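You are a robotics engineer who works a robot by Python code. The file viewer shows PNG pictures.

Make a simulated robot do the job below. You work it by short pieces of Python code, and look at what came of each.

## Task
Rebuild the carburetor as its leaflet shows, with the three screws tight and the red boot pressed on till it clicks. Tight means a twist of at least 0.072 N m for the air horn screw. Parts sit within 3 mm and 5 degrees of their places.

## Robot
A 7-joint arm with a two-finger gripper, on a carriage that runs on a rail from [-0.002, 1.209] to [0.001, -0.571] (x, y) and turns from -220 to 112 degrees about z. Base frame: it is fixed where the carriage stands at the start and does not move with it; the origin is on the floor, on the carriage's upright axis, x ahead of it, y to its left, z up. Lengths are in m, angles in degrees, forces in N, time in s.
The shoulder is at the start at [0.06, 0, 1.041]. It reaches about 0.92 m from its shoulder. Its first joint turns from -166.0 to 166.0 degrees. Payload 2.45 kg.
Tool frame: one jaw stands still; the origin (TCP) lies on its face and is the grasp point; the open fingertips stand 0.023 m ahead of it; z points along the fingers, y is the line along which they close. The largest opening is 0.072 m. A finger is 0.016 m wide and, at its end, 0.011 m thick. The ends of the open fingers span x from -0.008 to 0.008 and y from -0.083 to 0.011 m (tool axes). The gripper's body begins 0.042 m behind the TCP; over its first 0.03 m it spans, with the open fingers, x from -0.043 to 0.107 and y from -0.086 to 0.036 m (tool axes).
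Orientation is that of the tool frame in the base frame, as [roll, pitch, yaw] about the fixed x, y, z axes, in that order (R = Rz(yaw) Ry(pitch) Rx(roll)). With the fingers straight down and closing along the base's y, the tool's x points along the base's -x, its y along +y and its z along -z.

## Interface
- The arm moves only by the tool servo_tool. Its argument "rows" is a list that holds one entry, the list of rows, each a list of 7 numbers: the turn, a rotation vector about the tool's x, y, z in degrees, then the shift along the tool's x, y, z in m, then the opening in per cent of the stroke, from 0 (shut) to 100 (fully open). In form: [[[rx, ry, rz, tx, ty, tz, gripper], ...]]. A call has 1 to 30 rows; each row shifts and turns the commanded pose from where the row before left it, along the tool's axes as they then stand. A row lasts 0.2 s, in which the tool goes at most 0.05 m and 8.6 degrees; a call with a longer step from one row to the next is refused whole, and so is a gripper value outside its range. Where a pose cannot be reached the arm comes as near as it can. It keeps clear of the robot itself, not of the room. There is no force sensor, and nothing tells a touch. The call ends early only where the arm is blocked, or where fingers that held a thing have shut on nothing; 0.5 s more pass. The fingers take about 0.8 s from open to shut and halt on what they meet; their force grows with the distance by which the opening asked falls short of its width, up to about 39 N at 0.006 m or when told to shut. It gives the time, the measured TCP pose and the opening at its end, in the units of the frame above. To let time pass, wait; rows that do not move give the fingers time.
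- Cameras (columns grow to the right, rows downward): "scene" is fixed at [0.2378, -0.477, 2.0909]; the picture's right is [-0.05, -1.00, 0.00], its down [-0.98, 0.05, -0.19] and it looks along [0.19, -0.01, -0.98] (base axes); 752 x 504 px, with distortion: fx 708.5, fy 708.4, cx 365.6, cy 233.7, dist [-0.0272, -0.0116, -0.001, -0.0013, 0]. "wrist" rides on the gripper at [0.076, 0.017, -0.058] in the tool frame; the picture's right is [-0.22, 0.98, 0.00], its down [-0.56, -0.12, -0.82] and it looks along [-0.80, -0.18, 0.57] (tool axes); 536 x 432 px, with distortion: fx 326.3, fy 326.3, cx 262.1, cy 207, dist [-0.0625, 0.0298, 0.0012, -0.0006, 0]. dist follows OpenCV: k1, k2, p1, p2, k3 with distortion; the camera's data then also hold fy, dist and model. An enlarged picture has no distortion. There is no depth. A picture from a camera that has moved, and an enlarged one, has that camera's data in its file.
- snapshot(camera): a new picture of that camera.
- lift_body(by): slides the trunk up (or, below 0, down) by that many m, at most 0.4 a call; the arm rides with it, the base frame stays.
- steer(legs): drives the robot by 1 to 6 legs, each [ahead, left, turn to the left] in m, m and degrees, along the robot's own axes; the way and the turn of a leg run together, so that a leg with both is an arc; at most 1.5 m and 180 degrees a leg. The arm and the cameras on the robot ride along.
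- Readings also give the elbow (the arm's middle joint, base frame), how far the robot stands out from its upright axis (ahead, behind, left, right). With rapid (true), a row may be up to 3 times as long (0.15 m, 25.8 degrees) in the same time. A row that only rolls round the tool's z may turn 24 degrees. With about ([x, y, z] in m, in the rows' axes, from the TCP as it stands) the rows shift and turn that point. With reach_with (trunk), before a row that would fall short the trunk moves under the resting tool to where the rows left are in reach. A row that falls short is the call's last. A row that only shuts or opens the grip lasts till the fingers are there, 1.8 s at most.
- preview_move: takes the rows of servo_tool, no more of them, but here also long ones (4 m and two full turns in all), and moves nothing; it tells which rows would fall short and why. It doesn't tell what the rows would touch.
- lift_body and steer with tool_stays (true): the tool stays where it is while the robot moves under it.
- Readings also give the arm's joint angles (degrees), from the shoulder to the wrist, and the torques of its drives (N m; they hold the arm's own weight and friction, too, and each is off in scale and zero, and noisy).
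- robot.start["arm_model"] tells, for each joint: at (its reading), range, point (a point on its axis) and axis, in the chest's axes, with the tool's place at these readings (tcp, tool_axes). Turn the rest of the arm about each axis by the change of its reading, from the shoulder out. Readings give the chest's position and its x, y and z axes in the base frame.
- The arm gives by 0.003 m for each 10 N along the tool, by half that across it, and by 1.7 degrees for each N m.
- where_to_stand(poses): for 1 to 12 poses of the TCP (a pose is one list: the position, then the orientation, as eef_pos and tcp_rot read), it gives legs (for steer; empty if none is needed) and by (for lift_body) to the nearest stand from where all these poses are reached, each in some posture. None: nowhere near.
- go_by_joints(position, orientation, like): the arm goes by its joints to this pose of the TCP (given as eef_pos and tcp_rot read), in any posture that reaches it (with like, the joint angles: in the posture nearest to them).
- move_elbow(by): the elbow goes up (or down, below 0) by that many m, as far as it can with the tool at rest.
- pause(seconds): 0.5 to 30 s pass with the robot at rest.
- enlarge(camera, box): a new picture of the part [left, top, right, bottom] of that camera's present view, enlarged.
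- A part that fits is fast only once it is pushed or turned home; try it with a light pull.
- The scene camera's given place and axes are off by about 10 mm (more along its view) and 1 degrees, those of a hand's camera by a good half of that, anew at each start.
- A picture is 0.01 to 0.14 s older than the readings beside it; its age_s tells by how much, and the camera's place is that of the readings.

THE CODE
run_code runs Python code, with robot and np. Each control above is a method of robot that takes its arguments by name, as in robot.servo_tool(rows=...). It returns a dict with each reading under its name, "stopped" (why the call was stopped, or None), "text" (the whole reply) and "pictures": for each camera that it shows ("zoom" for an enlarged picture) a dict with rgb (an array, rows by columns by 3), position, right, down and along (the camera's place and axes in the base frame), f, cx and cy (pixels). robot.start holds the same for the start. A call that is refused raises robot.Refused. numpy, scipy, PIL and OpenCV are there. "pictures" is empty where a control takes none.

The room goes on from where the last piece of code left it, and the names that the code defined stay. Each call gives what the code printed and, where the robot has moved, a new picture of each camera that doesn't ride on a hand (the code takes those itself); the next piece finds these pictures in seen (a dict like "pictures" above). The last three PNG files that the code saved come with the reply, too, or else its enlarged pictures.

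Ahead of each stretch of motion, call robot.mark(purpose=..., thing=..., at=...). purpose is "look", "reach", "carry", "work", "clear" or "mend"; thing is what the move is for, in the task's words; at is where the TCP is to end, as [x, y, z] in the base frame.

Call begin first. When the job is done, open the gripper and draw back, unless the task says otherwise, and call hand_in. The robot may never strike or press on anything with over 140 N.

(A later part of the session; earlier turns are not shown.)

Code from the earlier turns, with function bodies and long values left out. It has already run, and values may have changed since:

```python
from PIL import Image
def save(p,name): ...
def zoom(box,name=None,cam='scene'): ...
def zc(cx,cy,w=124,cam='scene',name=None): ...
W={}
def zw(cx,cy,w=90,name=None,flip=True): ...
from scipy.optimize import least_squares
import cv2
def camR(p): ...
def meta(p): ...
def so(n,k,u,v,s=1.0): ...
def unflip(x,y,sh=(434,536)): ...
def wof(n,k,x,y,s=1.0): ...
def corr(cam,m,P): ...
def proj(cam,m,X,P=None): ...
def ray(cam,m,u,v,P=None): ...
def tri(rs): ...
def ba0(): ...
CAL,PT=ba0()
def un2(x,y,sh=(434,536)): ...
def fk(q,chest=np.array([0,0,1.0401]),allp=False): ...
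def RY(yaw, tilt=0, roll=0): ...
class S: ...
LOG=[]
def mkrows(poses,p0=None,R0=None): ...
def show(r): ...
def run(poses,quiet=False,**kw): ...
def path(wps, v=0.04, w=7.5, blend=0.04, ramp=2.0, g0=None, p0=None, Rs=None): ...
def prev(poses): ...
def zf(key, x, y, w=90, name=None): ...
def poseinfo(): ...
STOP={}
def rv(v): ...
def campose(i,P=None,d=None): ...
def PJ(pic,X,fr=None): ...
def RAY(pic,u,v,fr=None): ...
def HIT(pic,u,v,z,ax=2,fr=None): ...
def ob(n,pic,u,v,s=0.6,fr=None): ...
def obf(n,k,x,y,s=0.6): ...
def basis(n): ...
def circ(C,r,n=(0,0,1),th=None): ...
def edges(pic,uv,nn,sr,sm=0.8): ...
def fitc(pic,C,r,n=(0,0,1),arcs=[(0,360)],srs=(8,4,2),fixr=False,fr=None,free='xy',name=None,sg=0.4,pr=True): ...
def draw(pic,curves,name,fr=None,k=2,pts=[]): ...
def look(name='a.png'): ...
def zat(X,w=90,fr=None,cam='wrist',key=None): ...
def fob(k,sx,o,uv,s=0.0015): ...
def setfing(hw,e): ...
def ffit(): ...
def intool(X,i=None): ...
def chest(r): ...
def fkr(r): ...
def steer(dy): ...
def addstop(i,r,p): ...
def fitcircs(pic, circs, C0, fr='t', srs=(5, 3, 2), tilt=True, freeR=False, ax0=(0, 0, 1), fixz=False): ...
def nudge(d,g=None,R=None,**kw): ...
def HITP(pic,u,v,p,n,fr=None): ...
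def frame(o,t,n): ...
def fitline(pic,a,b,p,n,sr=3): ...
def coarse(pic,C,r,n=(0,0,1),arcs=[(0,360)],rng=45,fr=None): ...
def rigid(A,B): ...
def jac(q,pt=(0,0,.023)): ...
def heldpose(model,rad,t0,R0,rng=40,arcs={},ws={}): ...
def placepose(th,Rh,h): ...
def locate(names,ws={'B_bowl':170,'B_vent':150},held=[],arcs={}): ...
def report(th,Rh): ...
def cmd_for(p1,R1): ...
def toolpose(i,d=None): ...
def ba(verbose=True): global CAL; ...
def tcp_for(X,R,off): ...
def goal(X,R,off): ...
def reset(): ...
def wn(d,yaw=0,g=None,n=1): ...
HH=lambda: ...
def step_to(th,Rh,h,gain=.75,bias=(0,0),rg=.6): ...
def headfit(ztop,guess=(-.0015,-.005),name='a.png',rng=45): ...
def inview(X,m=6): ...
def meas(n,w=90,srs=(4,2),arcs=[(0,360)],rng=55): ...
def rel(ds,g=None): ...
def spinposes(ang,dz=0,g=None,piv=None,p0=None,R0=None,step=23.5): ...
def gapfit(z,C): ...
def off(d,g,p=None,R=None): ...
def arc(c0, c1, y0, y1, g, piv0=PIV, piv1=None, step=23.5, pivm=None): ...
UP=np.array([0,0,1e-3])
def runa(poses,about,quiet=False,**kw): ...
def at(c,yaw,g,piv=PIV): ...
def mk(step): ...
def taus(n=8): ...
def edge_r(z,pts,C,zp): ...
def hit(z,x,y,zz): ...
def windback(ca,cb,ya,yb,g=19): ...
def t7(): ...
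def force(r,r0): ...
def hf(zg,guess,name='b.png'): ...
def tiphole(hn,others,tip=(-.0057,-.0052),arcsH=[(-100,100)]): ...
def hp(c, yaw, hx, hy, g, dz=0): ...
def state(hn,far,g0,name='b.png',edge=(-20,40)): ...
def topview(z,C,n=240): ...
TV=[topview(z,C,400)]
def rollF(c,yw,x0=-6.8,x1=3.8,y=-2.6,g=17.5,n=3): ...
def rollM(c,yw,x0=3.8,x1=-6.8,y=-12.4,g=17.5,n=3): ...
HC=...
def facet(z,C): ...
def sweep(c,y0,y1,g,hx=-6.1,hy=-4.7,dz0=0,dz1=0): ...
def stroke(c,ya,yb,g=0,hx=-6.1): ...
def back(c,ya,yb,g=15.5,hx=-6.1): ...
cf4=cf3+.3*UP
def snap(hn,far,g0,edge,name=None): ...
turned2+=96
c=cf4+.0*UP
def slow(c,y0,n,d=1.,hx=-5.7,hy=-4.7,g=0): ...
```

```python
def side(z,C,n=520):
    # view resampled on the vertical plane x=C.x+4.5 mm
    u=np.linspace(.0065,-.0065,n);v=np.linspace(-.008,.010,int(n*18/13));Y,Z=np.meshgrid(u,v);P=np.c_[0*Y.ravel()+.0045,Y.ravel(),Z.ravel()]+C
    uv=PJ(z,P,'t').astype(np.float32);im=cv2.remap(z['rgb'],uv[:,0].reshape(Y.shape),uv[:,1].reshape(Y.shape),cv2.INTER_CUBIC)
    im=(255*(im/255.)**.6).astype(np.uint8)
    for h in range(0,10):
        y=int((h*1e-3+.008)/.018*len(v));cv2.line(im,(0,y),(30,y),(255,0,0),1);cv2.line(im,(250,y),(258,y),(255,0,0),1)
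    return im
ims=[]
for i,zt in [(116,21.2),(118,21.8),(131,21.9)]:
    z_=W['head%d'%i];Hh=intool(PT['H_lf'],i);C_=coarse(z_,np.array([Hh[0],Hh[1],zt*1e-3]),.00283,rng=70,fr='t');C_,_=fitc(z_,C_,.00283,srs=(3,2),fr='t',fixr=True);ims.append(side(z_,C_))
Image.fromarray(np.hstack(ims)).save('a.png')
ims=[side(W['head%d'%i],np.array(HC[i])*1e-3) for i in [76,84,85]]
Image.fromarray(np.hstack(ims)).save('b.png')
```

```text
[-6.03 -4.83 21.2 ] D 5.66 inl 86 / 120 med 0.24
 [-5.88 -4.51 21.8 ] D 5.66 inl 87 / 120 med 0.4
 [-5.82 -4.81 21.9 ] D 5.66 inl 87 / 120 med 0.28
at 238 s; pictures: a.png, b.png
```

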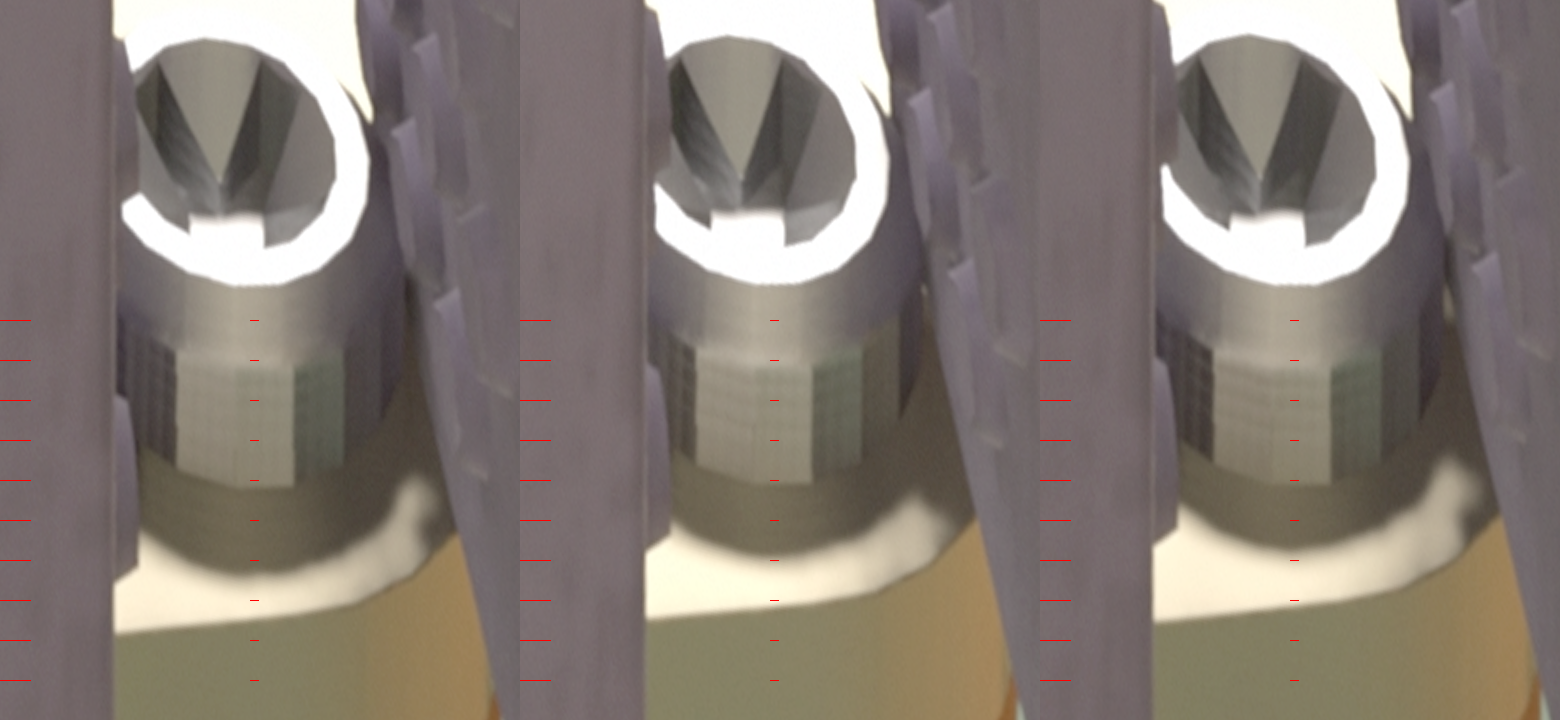

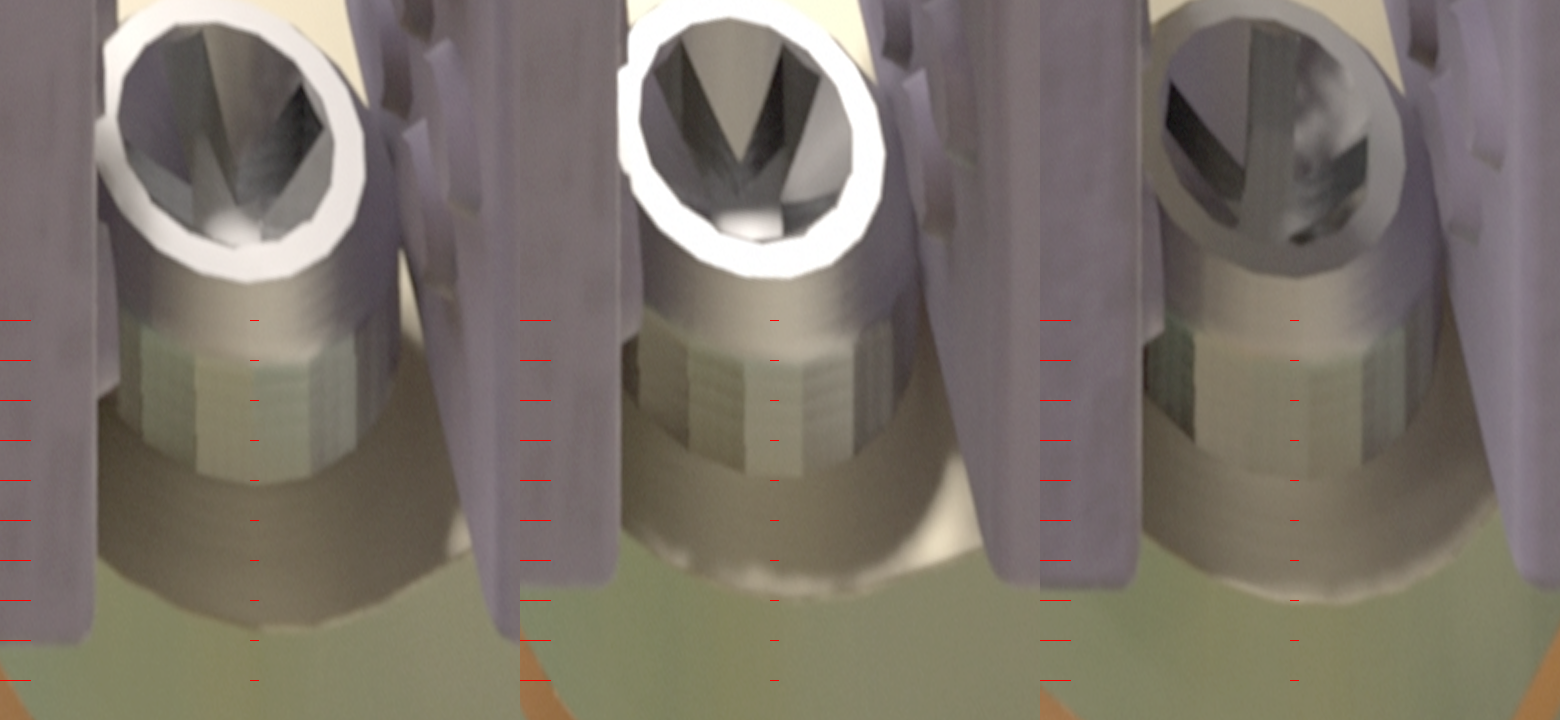

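```python
c=cf4-.3*UP
run(back(c,97,3,hx=-5.7)+stroke(c,97,3,hx=-5.7)[:1],quiet=True);snap('H_lf',['H_ln'],-.0001,(-2,14))
run([hp(c,y,-5.7,-4.4,0) for y in [85,68,53,53]]);snap('H_lf',['S1'],-.0002,(-20,30),'b.png')
Image.fromarray(np.hstack(TV[-2:])).save('c.png')
```

```text
stop 132 vs cmd mm: fk [0.4 0.  1.7] read [ 0.5 -1.   1.2] cam [-1.1 -2.2 -0.6] rot [ 0.03 -0.11  0.2 ]
hole in tool [-4.86 -4.83 25.04] gap 0.08 inl 5 used ['H_lf', 'H_ln']
yaw 97.2 facet 10.57 0.89 world phase 3.37
t 241.8 pos [0.5907, -0.4165, 1.0003] rot [-179.9, 0.3, 53.2] open 0.0075 | err mm [ 0.1 -0.2 -0.4] deg [-0.18  0.26  0.2 ] stopped None
   q [-23.0, 50.0, -61.5, 92.9, 24.7, 78.6, 54.9] tau [1.5, -29.27, -4.67, -6.51, 0.49, 0.05, 0.06] chest [0.0012, -0.2971, 1.042]
stop 133 vs cmd mm: fk [0.5 0.5 1.8] read [ 0.1 -0.2 -0.4] cam [-0.  -1.4  0.7] rot [-0.15  0.17  0.25]
hole in tool [-6.31 -4.83 25.57] gap -0.12 inl 12 used ['H_lf', 'S1']
yaw 53.2 facet 16.5 0.84 world phase 17.25
at 242 s; pictures: scene, b.png, c.png
```

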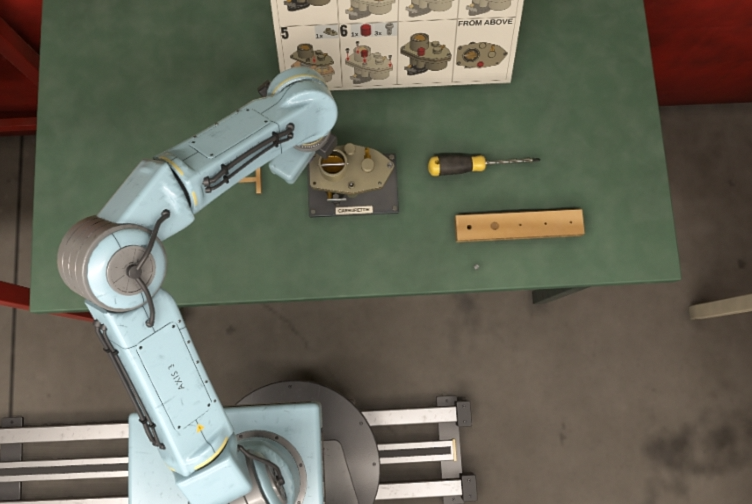

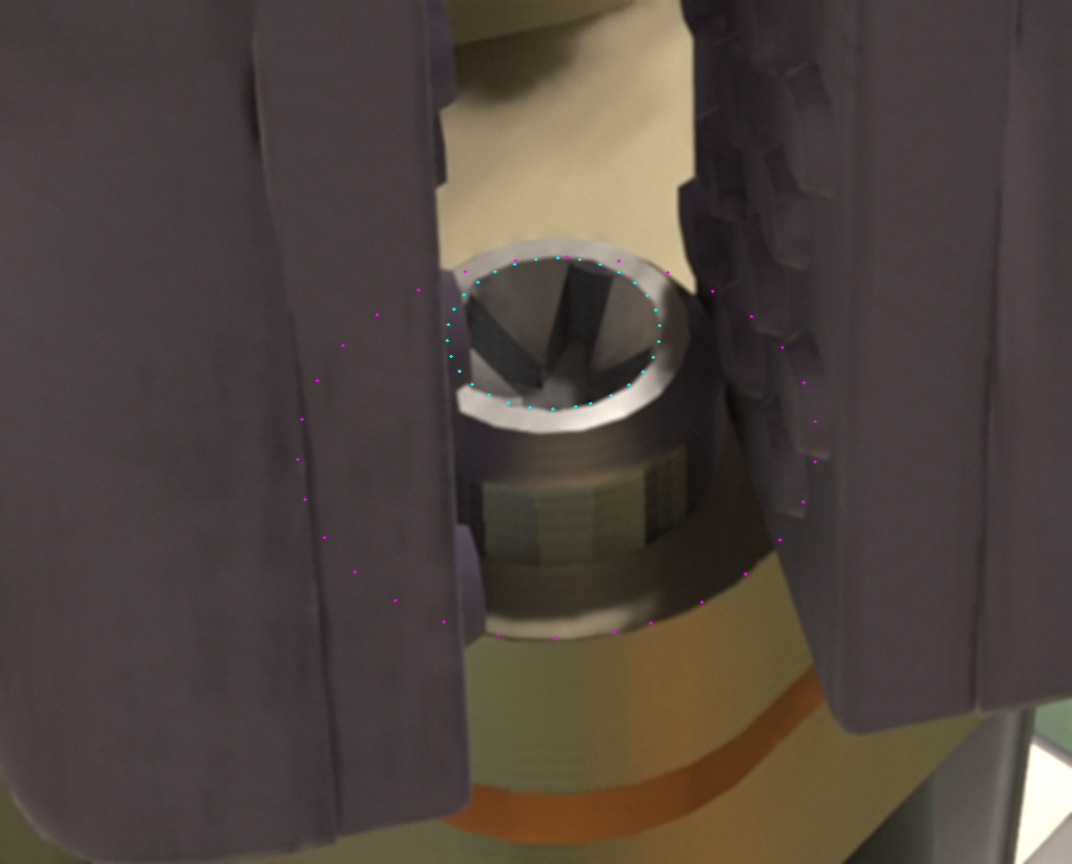

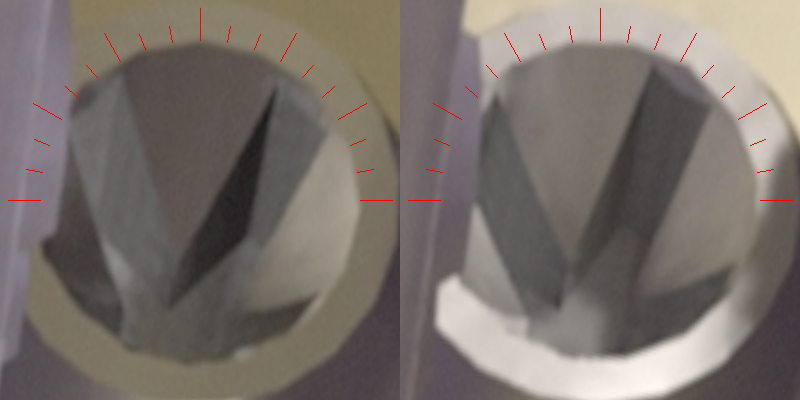

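```python
o2=slow(c,53,14,hy=-4.4);snap('H_lf',['S1'],-.0002,(-20,30),'b.png')
Image.fromarray(np.hstack(TV[-2:])).save('c.png')
```

```text
[[242.2  242.6  243.   243.4  243.8  244.2  244.7  245.1  245.5  245.9  246.4  246.7  247.2  247.5 ]
 [ 52.3   51.3   50.2   49.    48.    47.1   46.1   45.1   44.1   43.2   42.    41.    40.1   39.2 ]
 [  0.01   0.01   0.01   0.05   0.02   0.05   0.03   0.02   0.02   0.03   0.05   0.04   0.02   0.03]] mean 0.029 +- 0.004
stop 147 vs cmd mm: fk [0.7 0.3 1.9] read [ 0.6 -0.   1.5] cam [-1.4 -1.2  0.4] rot [0.05 0.11 0.11]
hole in tool [-6.75 -4.81 25.47] gap -0.12 inl 9 used ['H_lf', 'S1']
yaw 39.1 facet 3.25 0.8 world phase 0.14
at 248 s; pictures: scene, b.png, c.png
```

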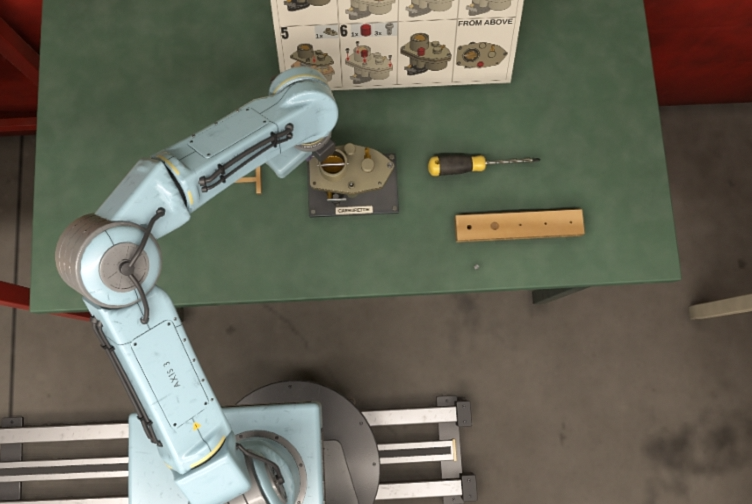

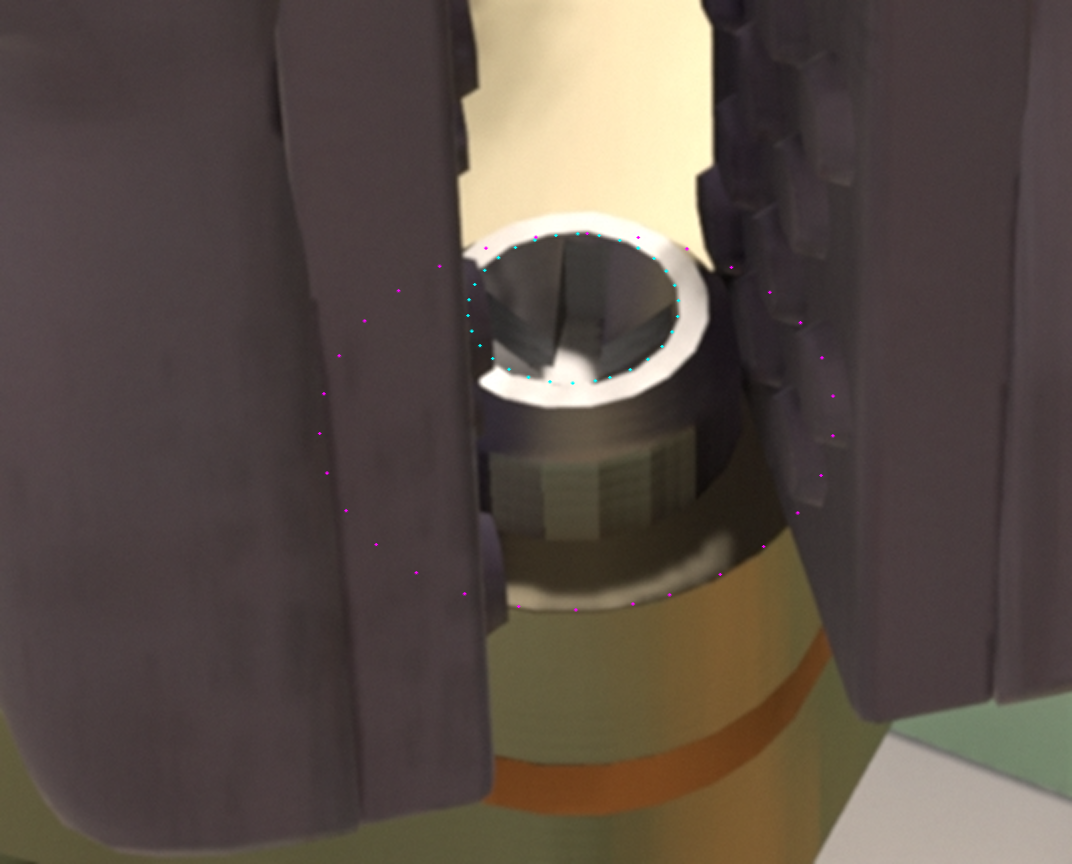

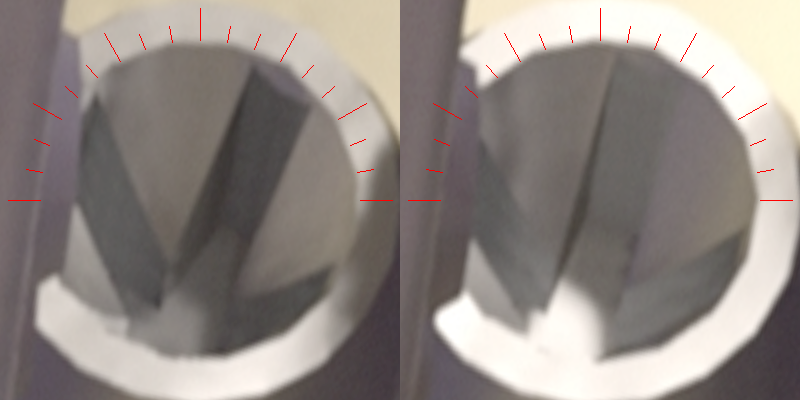

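```python
o3=slow(c,39,14,d=1.5,hy=-4.4);snap('H_lf',['S1'],-.0002,(-40,0),'b.png')
Image.fromarray(np.hstack(TV[-2:])).save('c.png')
T_=np.array([l[2]['joint torques'] for l in LOG[119:]]);print(T_[:10].mean(0),T_[14:28].mean(0),T_[28:].mean(0))
```

```text
[[248.   248.4  248.8  249.1  249.5  249.9  250.4  250.8  251.2  251.7  252.1  252.6  252.9  253.4 ]
 [ 37.6   36.    34.6   33.2   31.8   30.2   28.5   27.2   25.8   24.2   22.7   21.2   19.9   18.3 ]
 [  0.04   0.05   0.07   0.03   0.03   0.01   0.02   0.05   0.01   0.11   0.09   0.1    0.06   0.06]] mean 0.053 +- 0.009
stop 161 vs cmd mm: fk [1.1 0.1 1.6] read [ 1.8 -0.6  1.1] cam [ 1.1 -0.7  1.2] rot [0.05 0.03 0.25]
hole in tool [-7.15 -4.79 25.47] gap -0.11 inl 13 used ['H_lf']
yaw 18.2 facet 4.71 0.88 world phase 4.46
[  0.752 -28.755  -3.263  -8.983   0.908  -0.124  -0.005] [  1.7593 -28.9479  -5.2593  -7.2207   0.675   -0.1014   0.0279] [  2.46   -29.4714  -5.9671  -6.5786   0.5464  -0.245    0.0521]
at 253 s; pictures: scene, b.png, c.png
```

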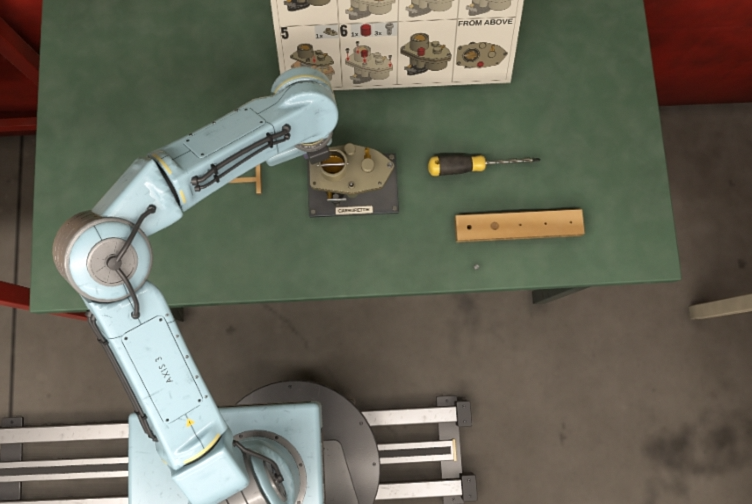

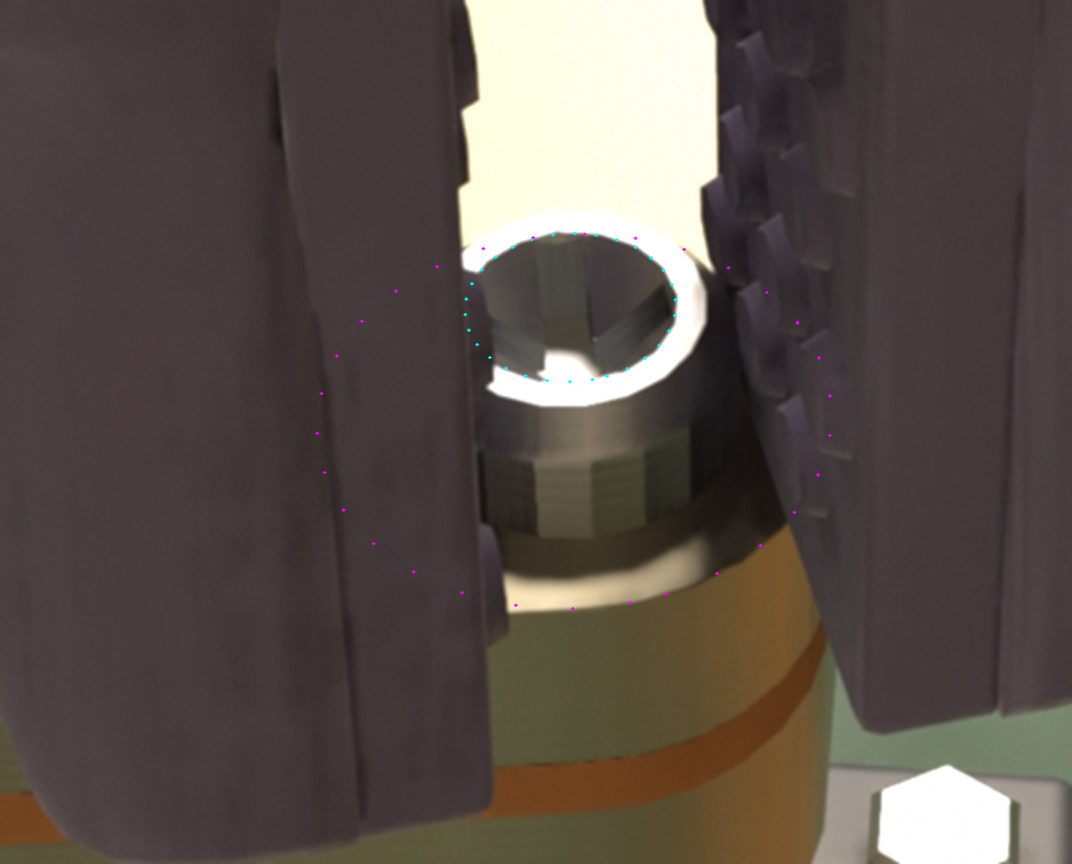

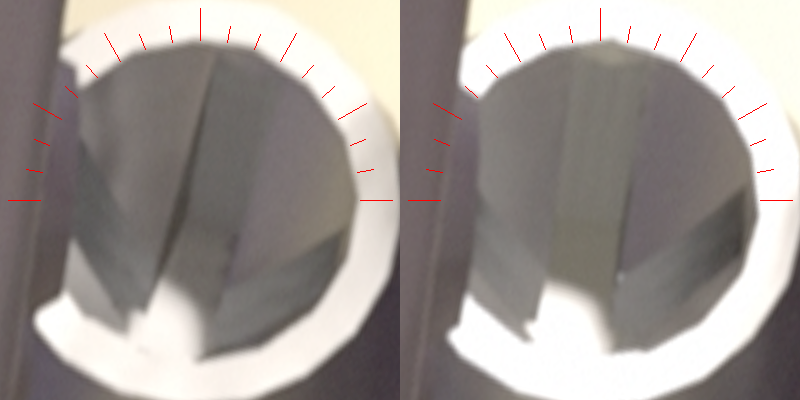

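```python
free=[69,72,87,88,89,91,92,93,100]
print('J7 zero',np.mean([l[2]['joint torques'][6] for l in LOG[:61]]),np.std([l[2]['joint torques'][6] for l in LOG[:61]]),[LOG[i-1][2]['joint torques'][6] for i in free])
# gravity model from free stops: potential linear in link frames
AM=robot.start['arm_model']
def frames(q):
    T=np.eye(3);t=np.zeros(3);out=[]
    for i in range(7):
        a=np.array(AM['axis'][i]);a/=np.linalg.norm(a);p=np.array(AM['point'][i]);Rj=rv(a*np.radians(q[i]-AM['at'][i]))
        t=t+T@(p-Rj@p);T=T@Rj;out.append(T[2].copy())
    return np.concatenate(out)
def Yreg(q):
    q=np.array(q,float);f0=frames(q);return np.array([(frames(q+np.eye(7)[i]*.01)-f0)/np.radians(.01) for i in range(7)])
idx=list(range(1,62))+free
wj=1/np.array([.35,.5,.35,.3,.1,.1,.03])
A_=np.vstack([np.c_[Yreg(LOG[i-1][2]['joint angles']),np.eye(7)]*wj[:,None] for i in idx]);b_=np.concatenate([np.array(LOG[i-1][2]['joint torques'])*wj for i in idx])
sol=least_squares(lambda x:np.r_[A_@x-b_,x*.01],np.linalg.lstsq(A_,b_,rcond=1e-4)[0],loss='cauchy');GP=sol.x
print('res mad',np.round(1.48*np.median(np.abs(sol.fun[:len(b_)].reshape(-1,7)),0)/wj,3))
def wrench(r,pt):
    q=r['joint angles'];dt=np.array(r['joint torques'])-np.c_[Yreg(q),np.eye(7)]@GP;J=jac(q,np.array(pt));p,R=fk(q)
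    A=np.c_[J[:3].T@R,J[3:].T@R[:,2]];return np.linalg.lstsq(A*wj[:,None],dt*wj,rcond=None)[0]
for nm,rg,pt in [('run',range(121,130),(-.0037,-.0041,.023)),('slip a',range(135,148),(-.005,-.0041,.023)),('slip b',range(148,157),(-.0053,-.0041,.023)),('peak',range(157,162),(-.0055,-.0041,.023)),('push',[99],(-.004,-.004,.023))]:
    print(nm,np.round(np.mean([wrench(LOG[i-1][2],pt) for i in rg],0),3))
```

```text
J7 zero 0.010327868852459019 0.03182777491616321 [0.01, 0.05, 0.04, 0.04, 0.01, 0.05, 0.0, 0.01, 0.02]
res mad [0.225 0.67  0.175 0.355 0.076 0.067 0.03 ]
run [0.397 6.08  0.825 0.002]
slip a [2.239 3.609 1.59  0.021]
slip b [2.842 3.981 1.459 0.026]
peak [1.266 3.097 1.609 0.074]
push [-0.97   0.014 24.157  0.003]
at 253 s; pictures: none, as the robot has not moved
```

```python
ps=[(S.p,S.R,16.5)]+[hp(c,y,hx,-5.3,16.5,.2) for y,hx in [(25,-4.6),(40,-4.0),(57,-3.4),(74,-2.8),(88,-2.3)]]+[hp(c,90,-2.2,-4.5,16.5)]*2+[hp(c,90,-2.2,-4.5,0)]
run(ps);snap('H_lf',['H_ln'],-.0001,(-2,20))
run([hp(c,90,-2.2,hy,0,-.5) for hy in [-2,0.5,2.5,2.5]]);print(wrench(S.last,(-.001,-.004,.023)).round(3))
H,gp,C,z=snap('H_lf',['H_ln'],-.0001,(-2,20),'b.png')
Image.fromarray(np.hstack(TV[-3:])).save('c.png')
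```

```text
t 256.1 pos [0.5894, -0.419, 1.0022] rot [-179.8, -0.2, 90.2] open 0.0085 | err mm [ 0.5 -2.2  1.5] deg [0.2 0.2 0.2] stopped None
   q [-18.1, 44.6, -51.0, 93.2, 18.5, 72.2, 26.1] tau [1.88, -28.69, -3.82, -8.02, 0.29, 0.05, 0.04] chest [0.0013, -0.2971, 1.0419]
stop 162 vs cmd mm: fk [ 0.5 -0.9  2.3] read [ 0.5 -2.2  1.5] cam [-0.4 -2.1  1.9] rot [0.15 0.12 0.11]
hole in tool [-0.95 -4.68 24.77] gap 0.24 inl 8 used ['H_lf', 'H_ln']
yaw 90.1 facet 1.63 0.87 world phase 1.52
t 257.0 pos [0.5891, -0.419, 1.0022] rot [179.7, 0.0, 90.1] open 0.008 | err mm [ 7.2 -2.2  2. ] deg [ 0.  -0.3  0.1] stopped None
   q [-18.4, 44.3, -51.1, 93.9, 19.0, 71.3, 26.1] tau [1.99, -27.38, -3.83, -0.11, -1.09, 1.01, -0.03] chest [0.0021, -0.2988, 1.0401]
[  1.07  -12.034   5.317  -0.065]
stop 163 vs cmd mm: fk [ 6.8 -1.9  0. ] read [ 7.2 -2.2  2. ] cam [ 5.9 -3.2  2.8] rot [-0.04 -0.33  0.14]
hole in tool [-1.11 -4.6  24.84] gap -0.07 inl 8 used ['H_lf', 'H_ln']
yaw 90.1 facet 3.59 0.88 world phase 3.45
at 257 s; pictures: scene, b.png, c.png
```

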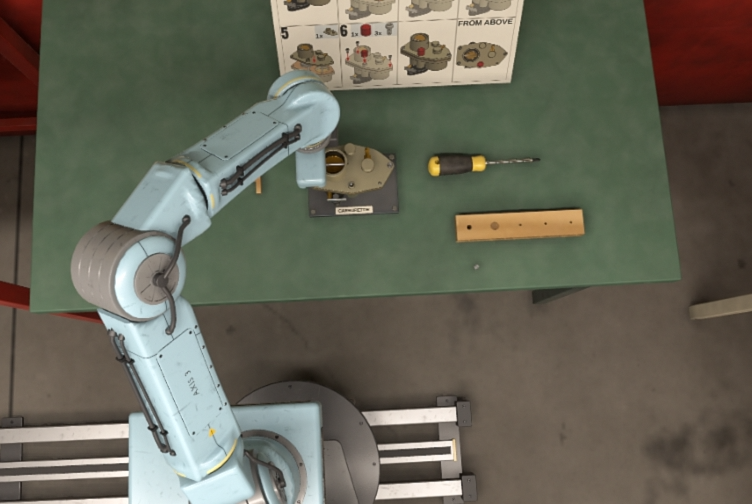

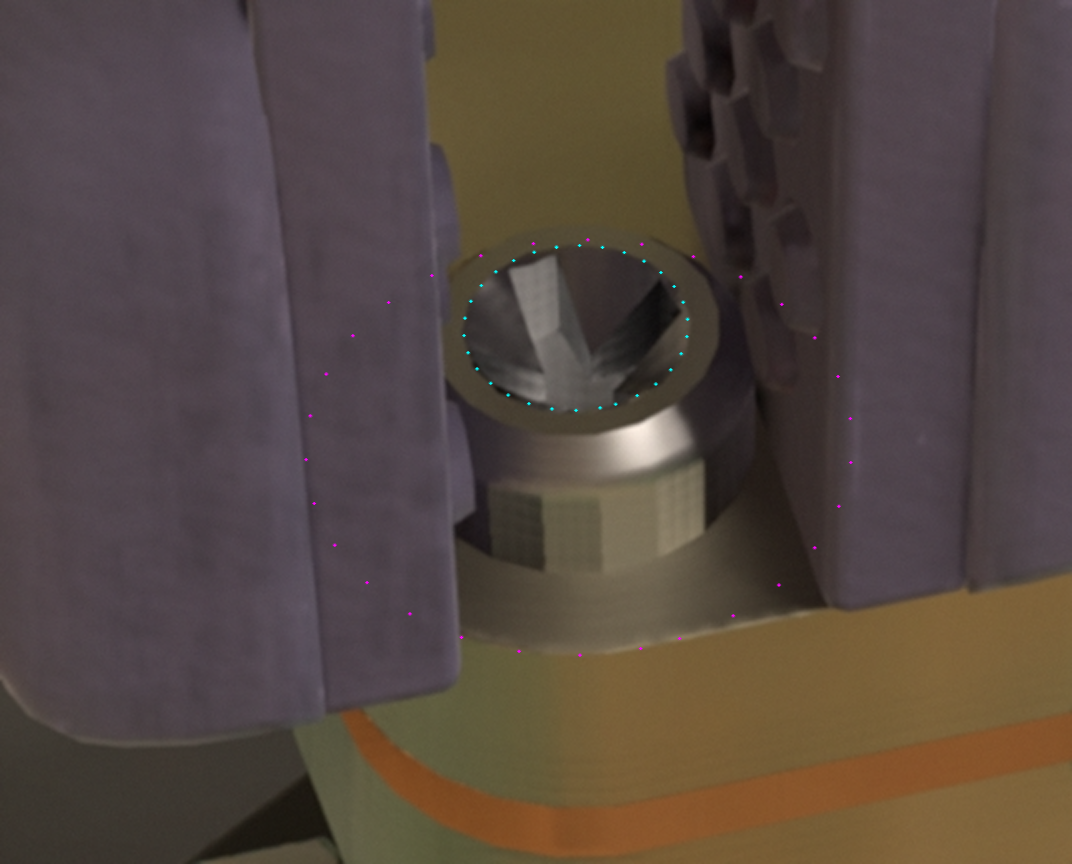

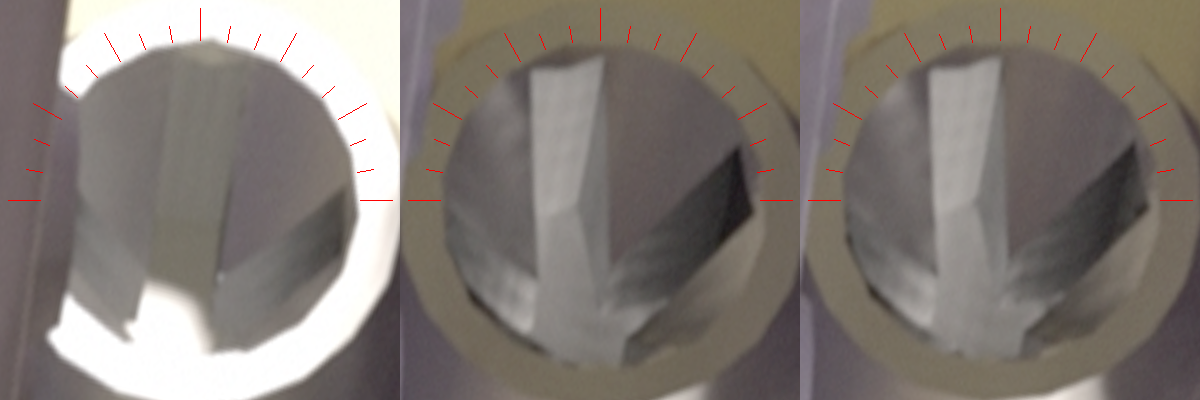

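```python
def tight(c,y0,n,hx,hy,dz,d=2.,Fy=-23,pt=(0,-.004,.023)):
    out=[]
    for k in range(n):
        r=run([hp(c,y0-d*(k+1),hx,hy,0,dz)],quiet=True);w=wrench(r,pt);out.append((r['tcp_rot'][2],*w,hy));hy=float(np.clip(hy+np.clip(.15*(w[1]-Fy),-.8,.8),-4,9))
    out=np.array(out);print(out.T.round(3));return hy,out
run([hp(c,90,-2.2,hy,0,0) for hy in [5,7]],quiet=True)
hy,o4=tight(c,90,8,-2.2,7,0)
H,gp,C,z=snap('H_lf',['H_ln','S1'],-.0001,(-2,30),'b.png')
Image.fromarray(np.hstack(TV[-2:])).save('c.png')
```

```text
[[ 89.     86.1    84.3    82.4    80.7    78.2    76.7    74.5  ]
 [  1.772   2.266   1.635   0.76    0.058  -0.7    -1.106  -0.489]
 [-26.805 -23.371 -23.792 -24.    -24.395 -24.078 -24.613 -21.637]
 [  7.055   5.444   6.341   6.009   6.302   6.489   5.405   5.509]
 [  0.144   0.023  -0.009  -0.008   0.016   0.036   0.101   0.085]
 [  7.      6.429   6.374   6.255   6.105   5.896   5.734   5.492]]
stop 172 vs cmd mm: fk [ 9.3 -3.4  1. ] read [ 8.  -3.6  1.4] cam [ 7.1 -4.7  0.7] rot [-0.65 -1.29  0.44]
hole in tool [-1.01 -4.23 25.09] gap -0.29 inl 11 used ['H_lf', 'H_ln']
yaw 74.4 facet 7.88 0.91 world phase 5.44
at 261 s; pictures: scene, b.png, c.png
```

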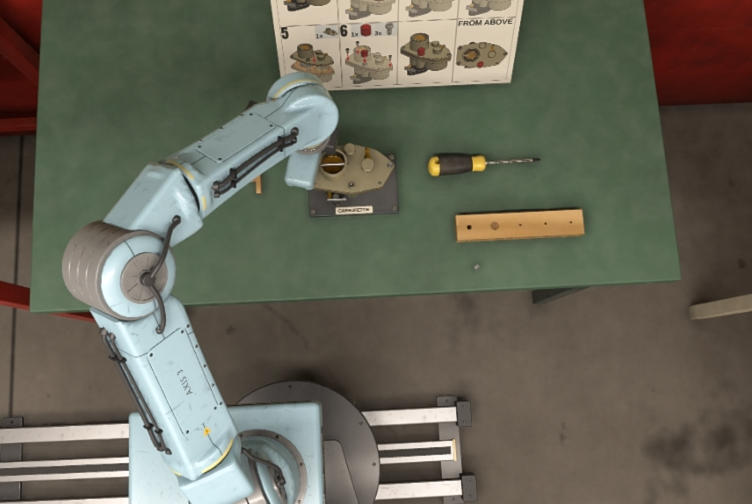

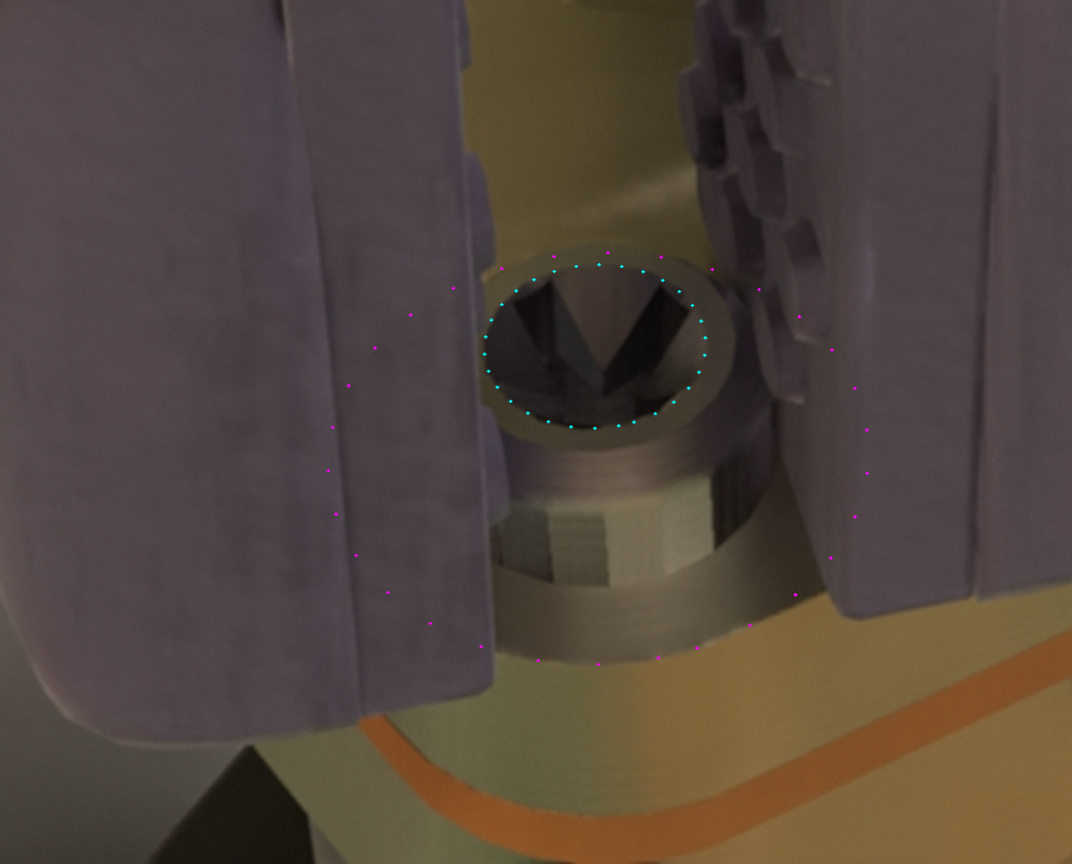

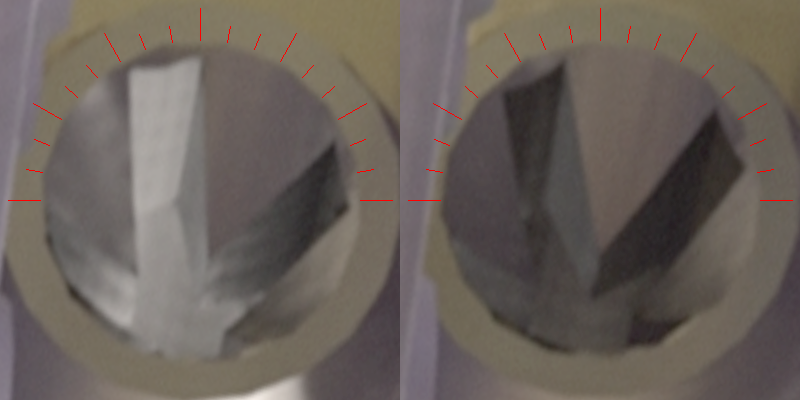

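```python
hy,o5=tight(c,74,10,-2.2,hy,.3,d=2.5)
H,gp,C,z=snap('H_lf',['S1'],-.0002,(-20,30),'a.png')
Image.fromarray(np.hstack(TV[-2:])).save('c.png')
```

```text
[[ 72.1    69.6    67.2    64.3    62.2    59.5    57.1    54.5    51.9    49.6  ]
 [ -2.047  -0.933  -1.541  -1.907  -2.458  -2.815  -1.8    -2.662  -2.186  -3.826]
 [-24.971 -22.549 -22.41  -23.042 -23.507 -20.119 -20.805 -21.066 -22.015 -22.289]
 [  3.23    2.378   4.247   2.472   5.223   5.845   5.687   4.367   3.655   4.484]
 [  0.131   0.116   0.115   0.101   0.117   0.135   0.142   0.151   0.108   0.115]
 [  5.696   5.401   5.468   5.557   5.55    5.474   5.907   6.236   6.526   6.674]]
stop 182 vs cmd mm: fk [ 7.5 -6.7  1.1] read [ 7.2 -7.5  1.7] cam [ 6.6 -9.4  1.9] rot [-0.99 -1.12  0.57]
hole in tool [-2.26 -4.29 25.86] gap -0.17 inl 15 used ['H_lf']
yaw 49.6 facet 16.15 0.8 world phase 2.58
at 266 s; pictures: scene, a.png, c.png
```

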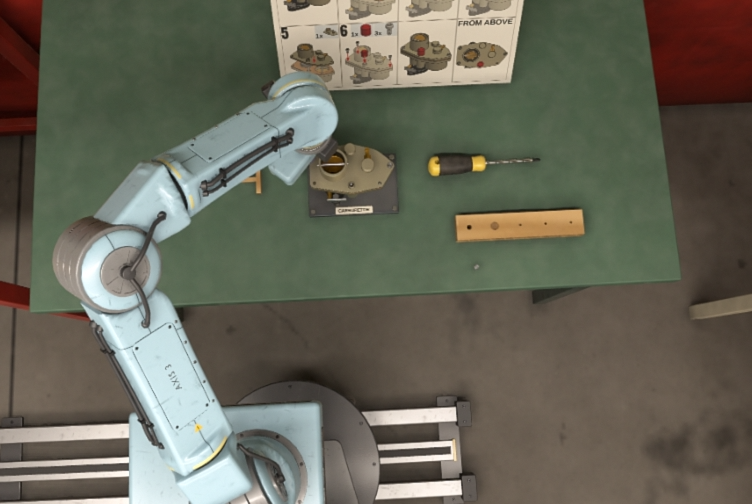

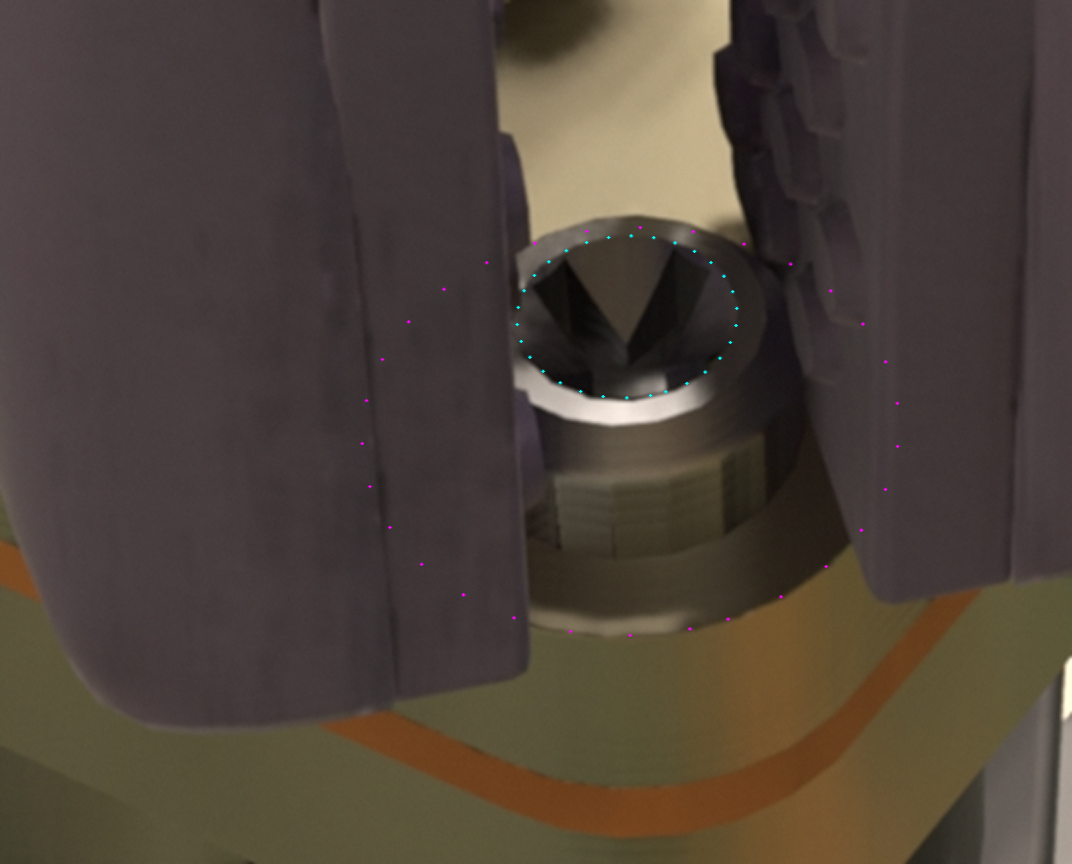

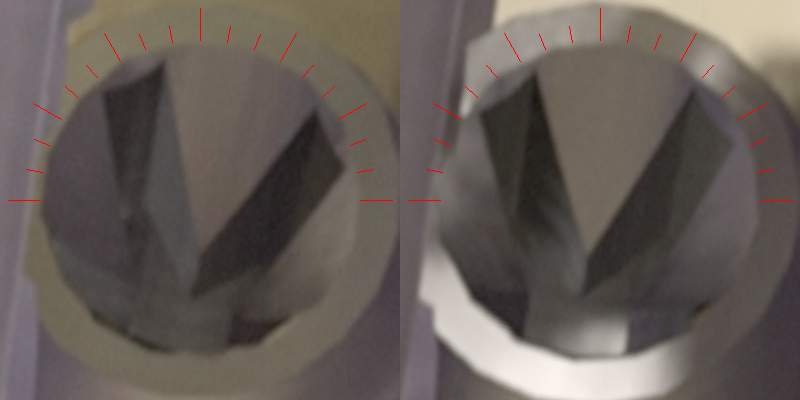

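```python
hy,o6=tight(c,49,7,-2.2,hy,.1,d=2.5,pt=(-.0005,-.004,.023))
H,gp,C,z=snap('H_lf',['S1'],-.0002,(-35,15),'a.png')
Image.fromarray(np.hstack(TV[-2:])).save('c.png')
```

```text
[[ 47.3    44.4    42.     39.2    37.     34.5    31.8  ]
 [ -4.74   -4.559  -5.059  -6.637  -5.059  -5.365  -5.889]
 [-21.678 -23.143 -22.75  -22.74  -21.22  -21.842 -21.312]
 [  4.877   4.277   4.099   3.679   2.107   3.692   3.495]
 [  0.126   0.096   0.12    0.121   0.089   0.074   0.092]
 [  6.78    6.978   6.957   6.994   7.033   7.301   7.474]]
stop 189 vs cmd mm: fk [  6.4 -10.6   2.6] read [ 5.7 -9.6  1.9] cam [  5.3 -10.7   1.7] rot [-1.13 -1.06  0.28]
hole in tool [-3.09 -4.29 25.9 ] gap -0.19 inl 10 used ['H_lf']
yaw 31.8 facet 17.55 0.85 world phase 3.77
at 269 s; pictures: scene, a.png, c.png
```

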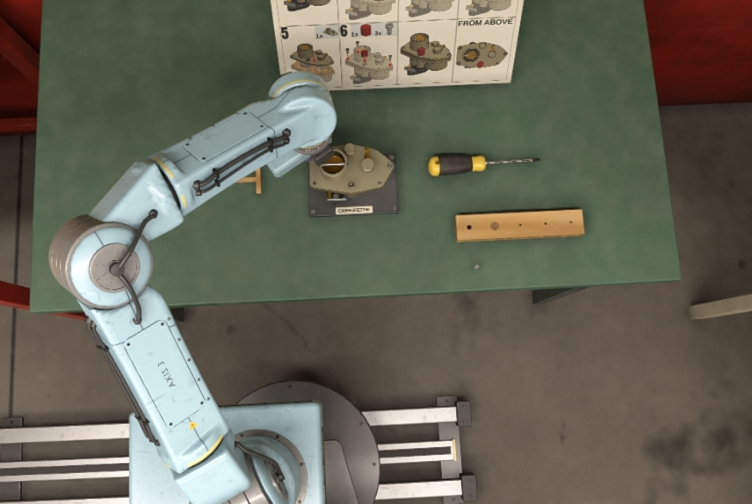

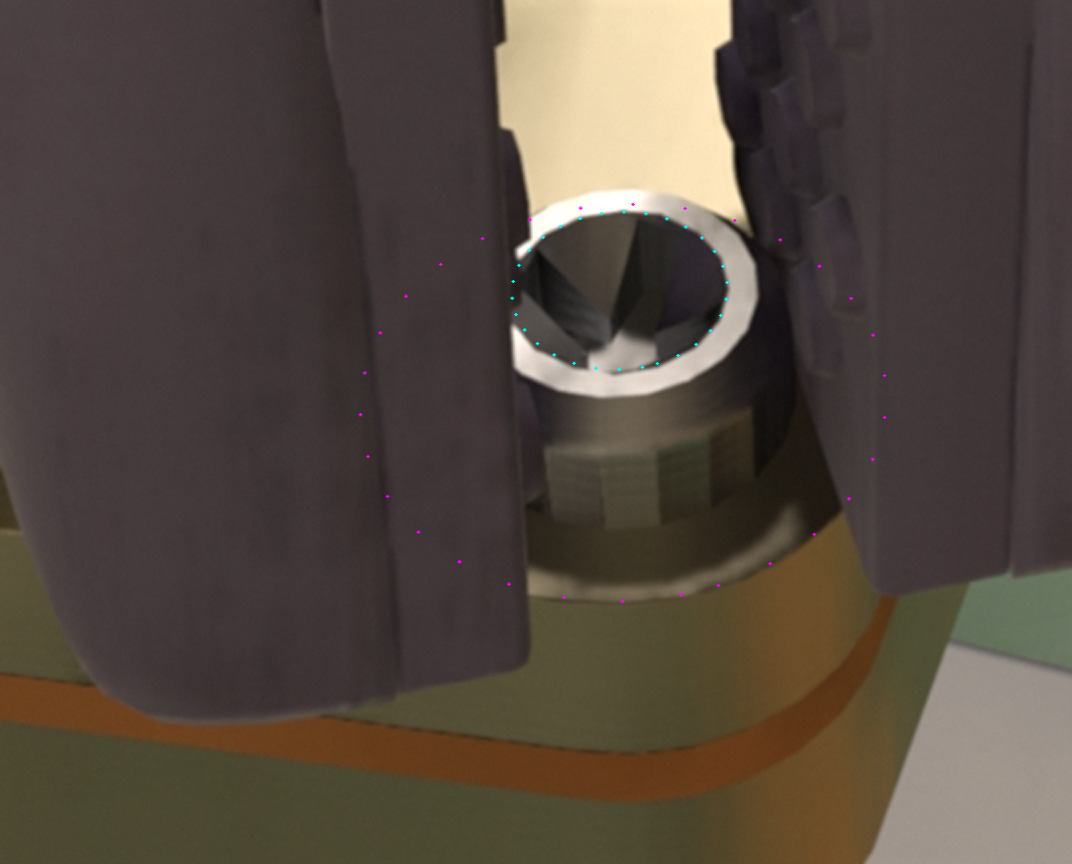

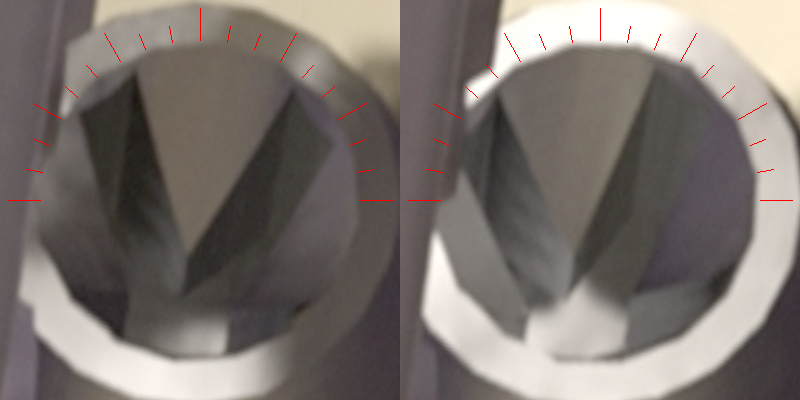

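```python
robot.mark(purpose='clear',thing='second screw',at=[float(v) for v in hp(c,31.5,-2.5,-6,18,7)[0]])
ps=[hp(c,31.5,-2.5,h,0,0) for h in [3,-1.5,-4.7,-4.7]]+[hp(c,31.5,-2.5,-4.7,19,0),hp(c,31.5,-3,-6.2,19,1.5),hp(c,31.5,-3.5,-6.5,19,7)]
run(ps)
H,gp,C,z=snap('H_lf',['S1'],-.0002,(-35,15),'a.png')
Image.fromarray(np.hstack(TV[-2:])).save('c.png');print(c,c-PT['H_lf'])
```

```text
t 271.4 pos [0.5912, -0.4219, 1.0087] rot [179.9, -0.1, 31.4] open 0.0142 | err mm [ 1.4 -0.5  1. ] deg [-0.03 -0.14 -0.1 ] stopped None
   q [-24.3, 53.0, -67.3, 92.1, 27.2, 83.9, 71.4] tau [1.91, -29.59, -5.25, -5.32, 0.22, 0.16, 0.0] chest [0.0013, -0.2977, 1.0407]
stop 190 vs cmd mm: fk [ 2.3 -0.5 -0.5] read [ 1.4 -0.5  1. ] cam [ 0.3 -2.8  0.9] rot [ 0.02 -0.13 -0.06]
hole in tool [-4.85 -8.35 31.32] gap -0.31 inl 16 used ['H_lf', 'S1']
yaw 31.4 facet 17.09 0.78 world phase 3.65
[ 0.5851 -0.4175  0.9807] [0.0003 0.0014 0.0044]
at 271 s; pictures: scene, a.png, c.png
```

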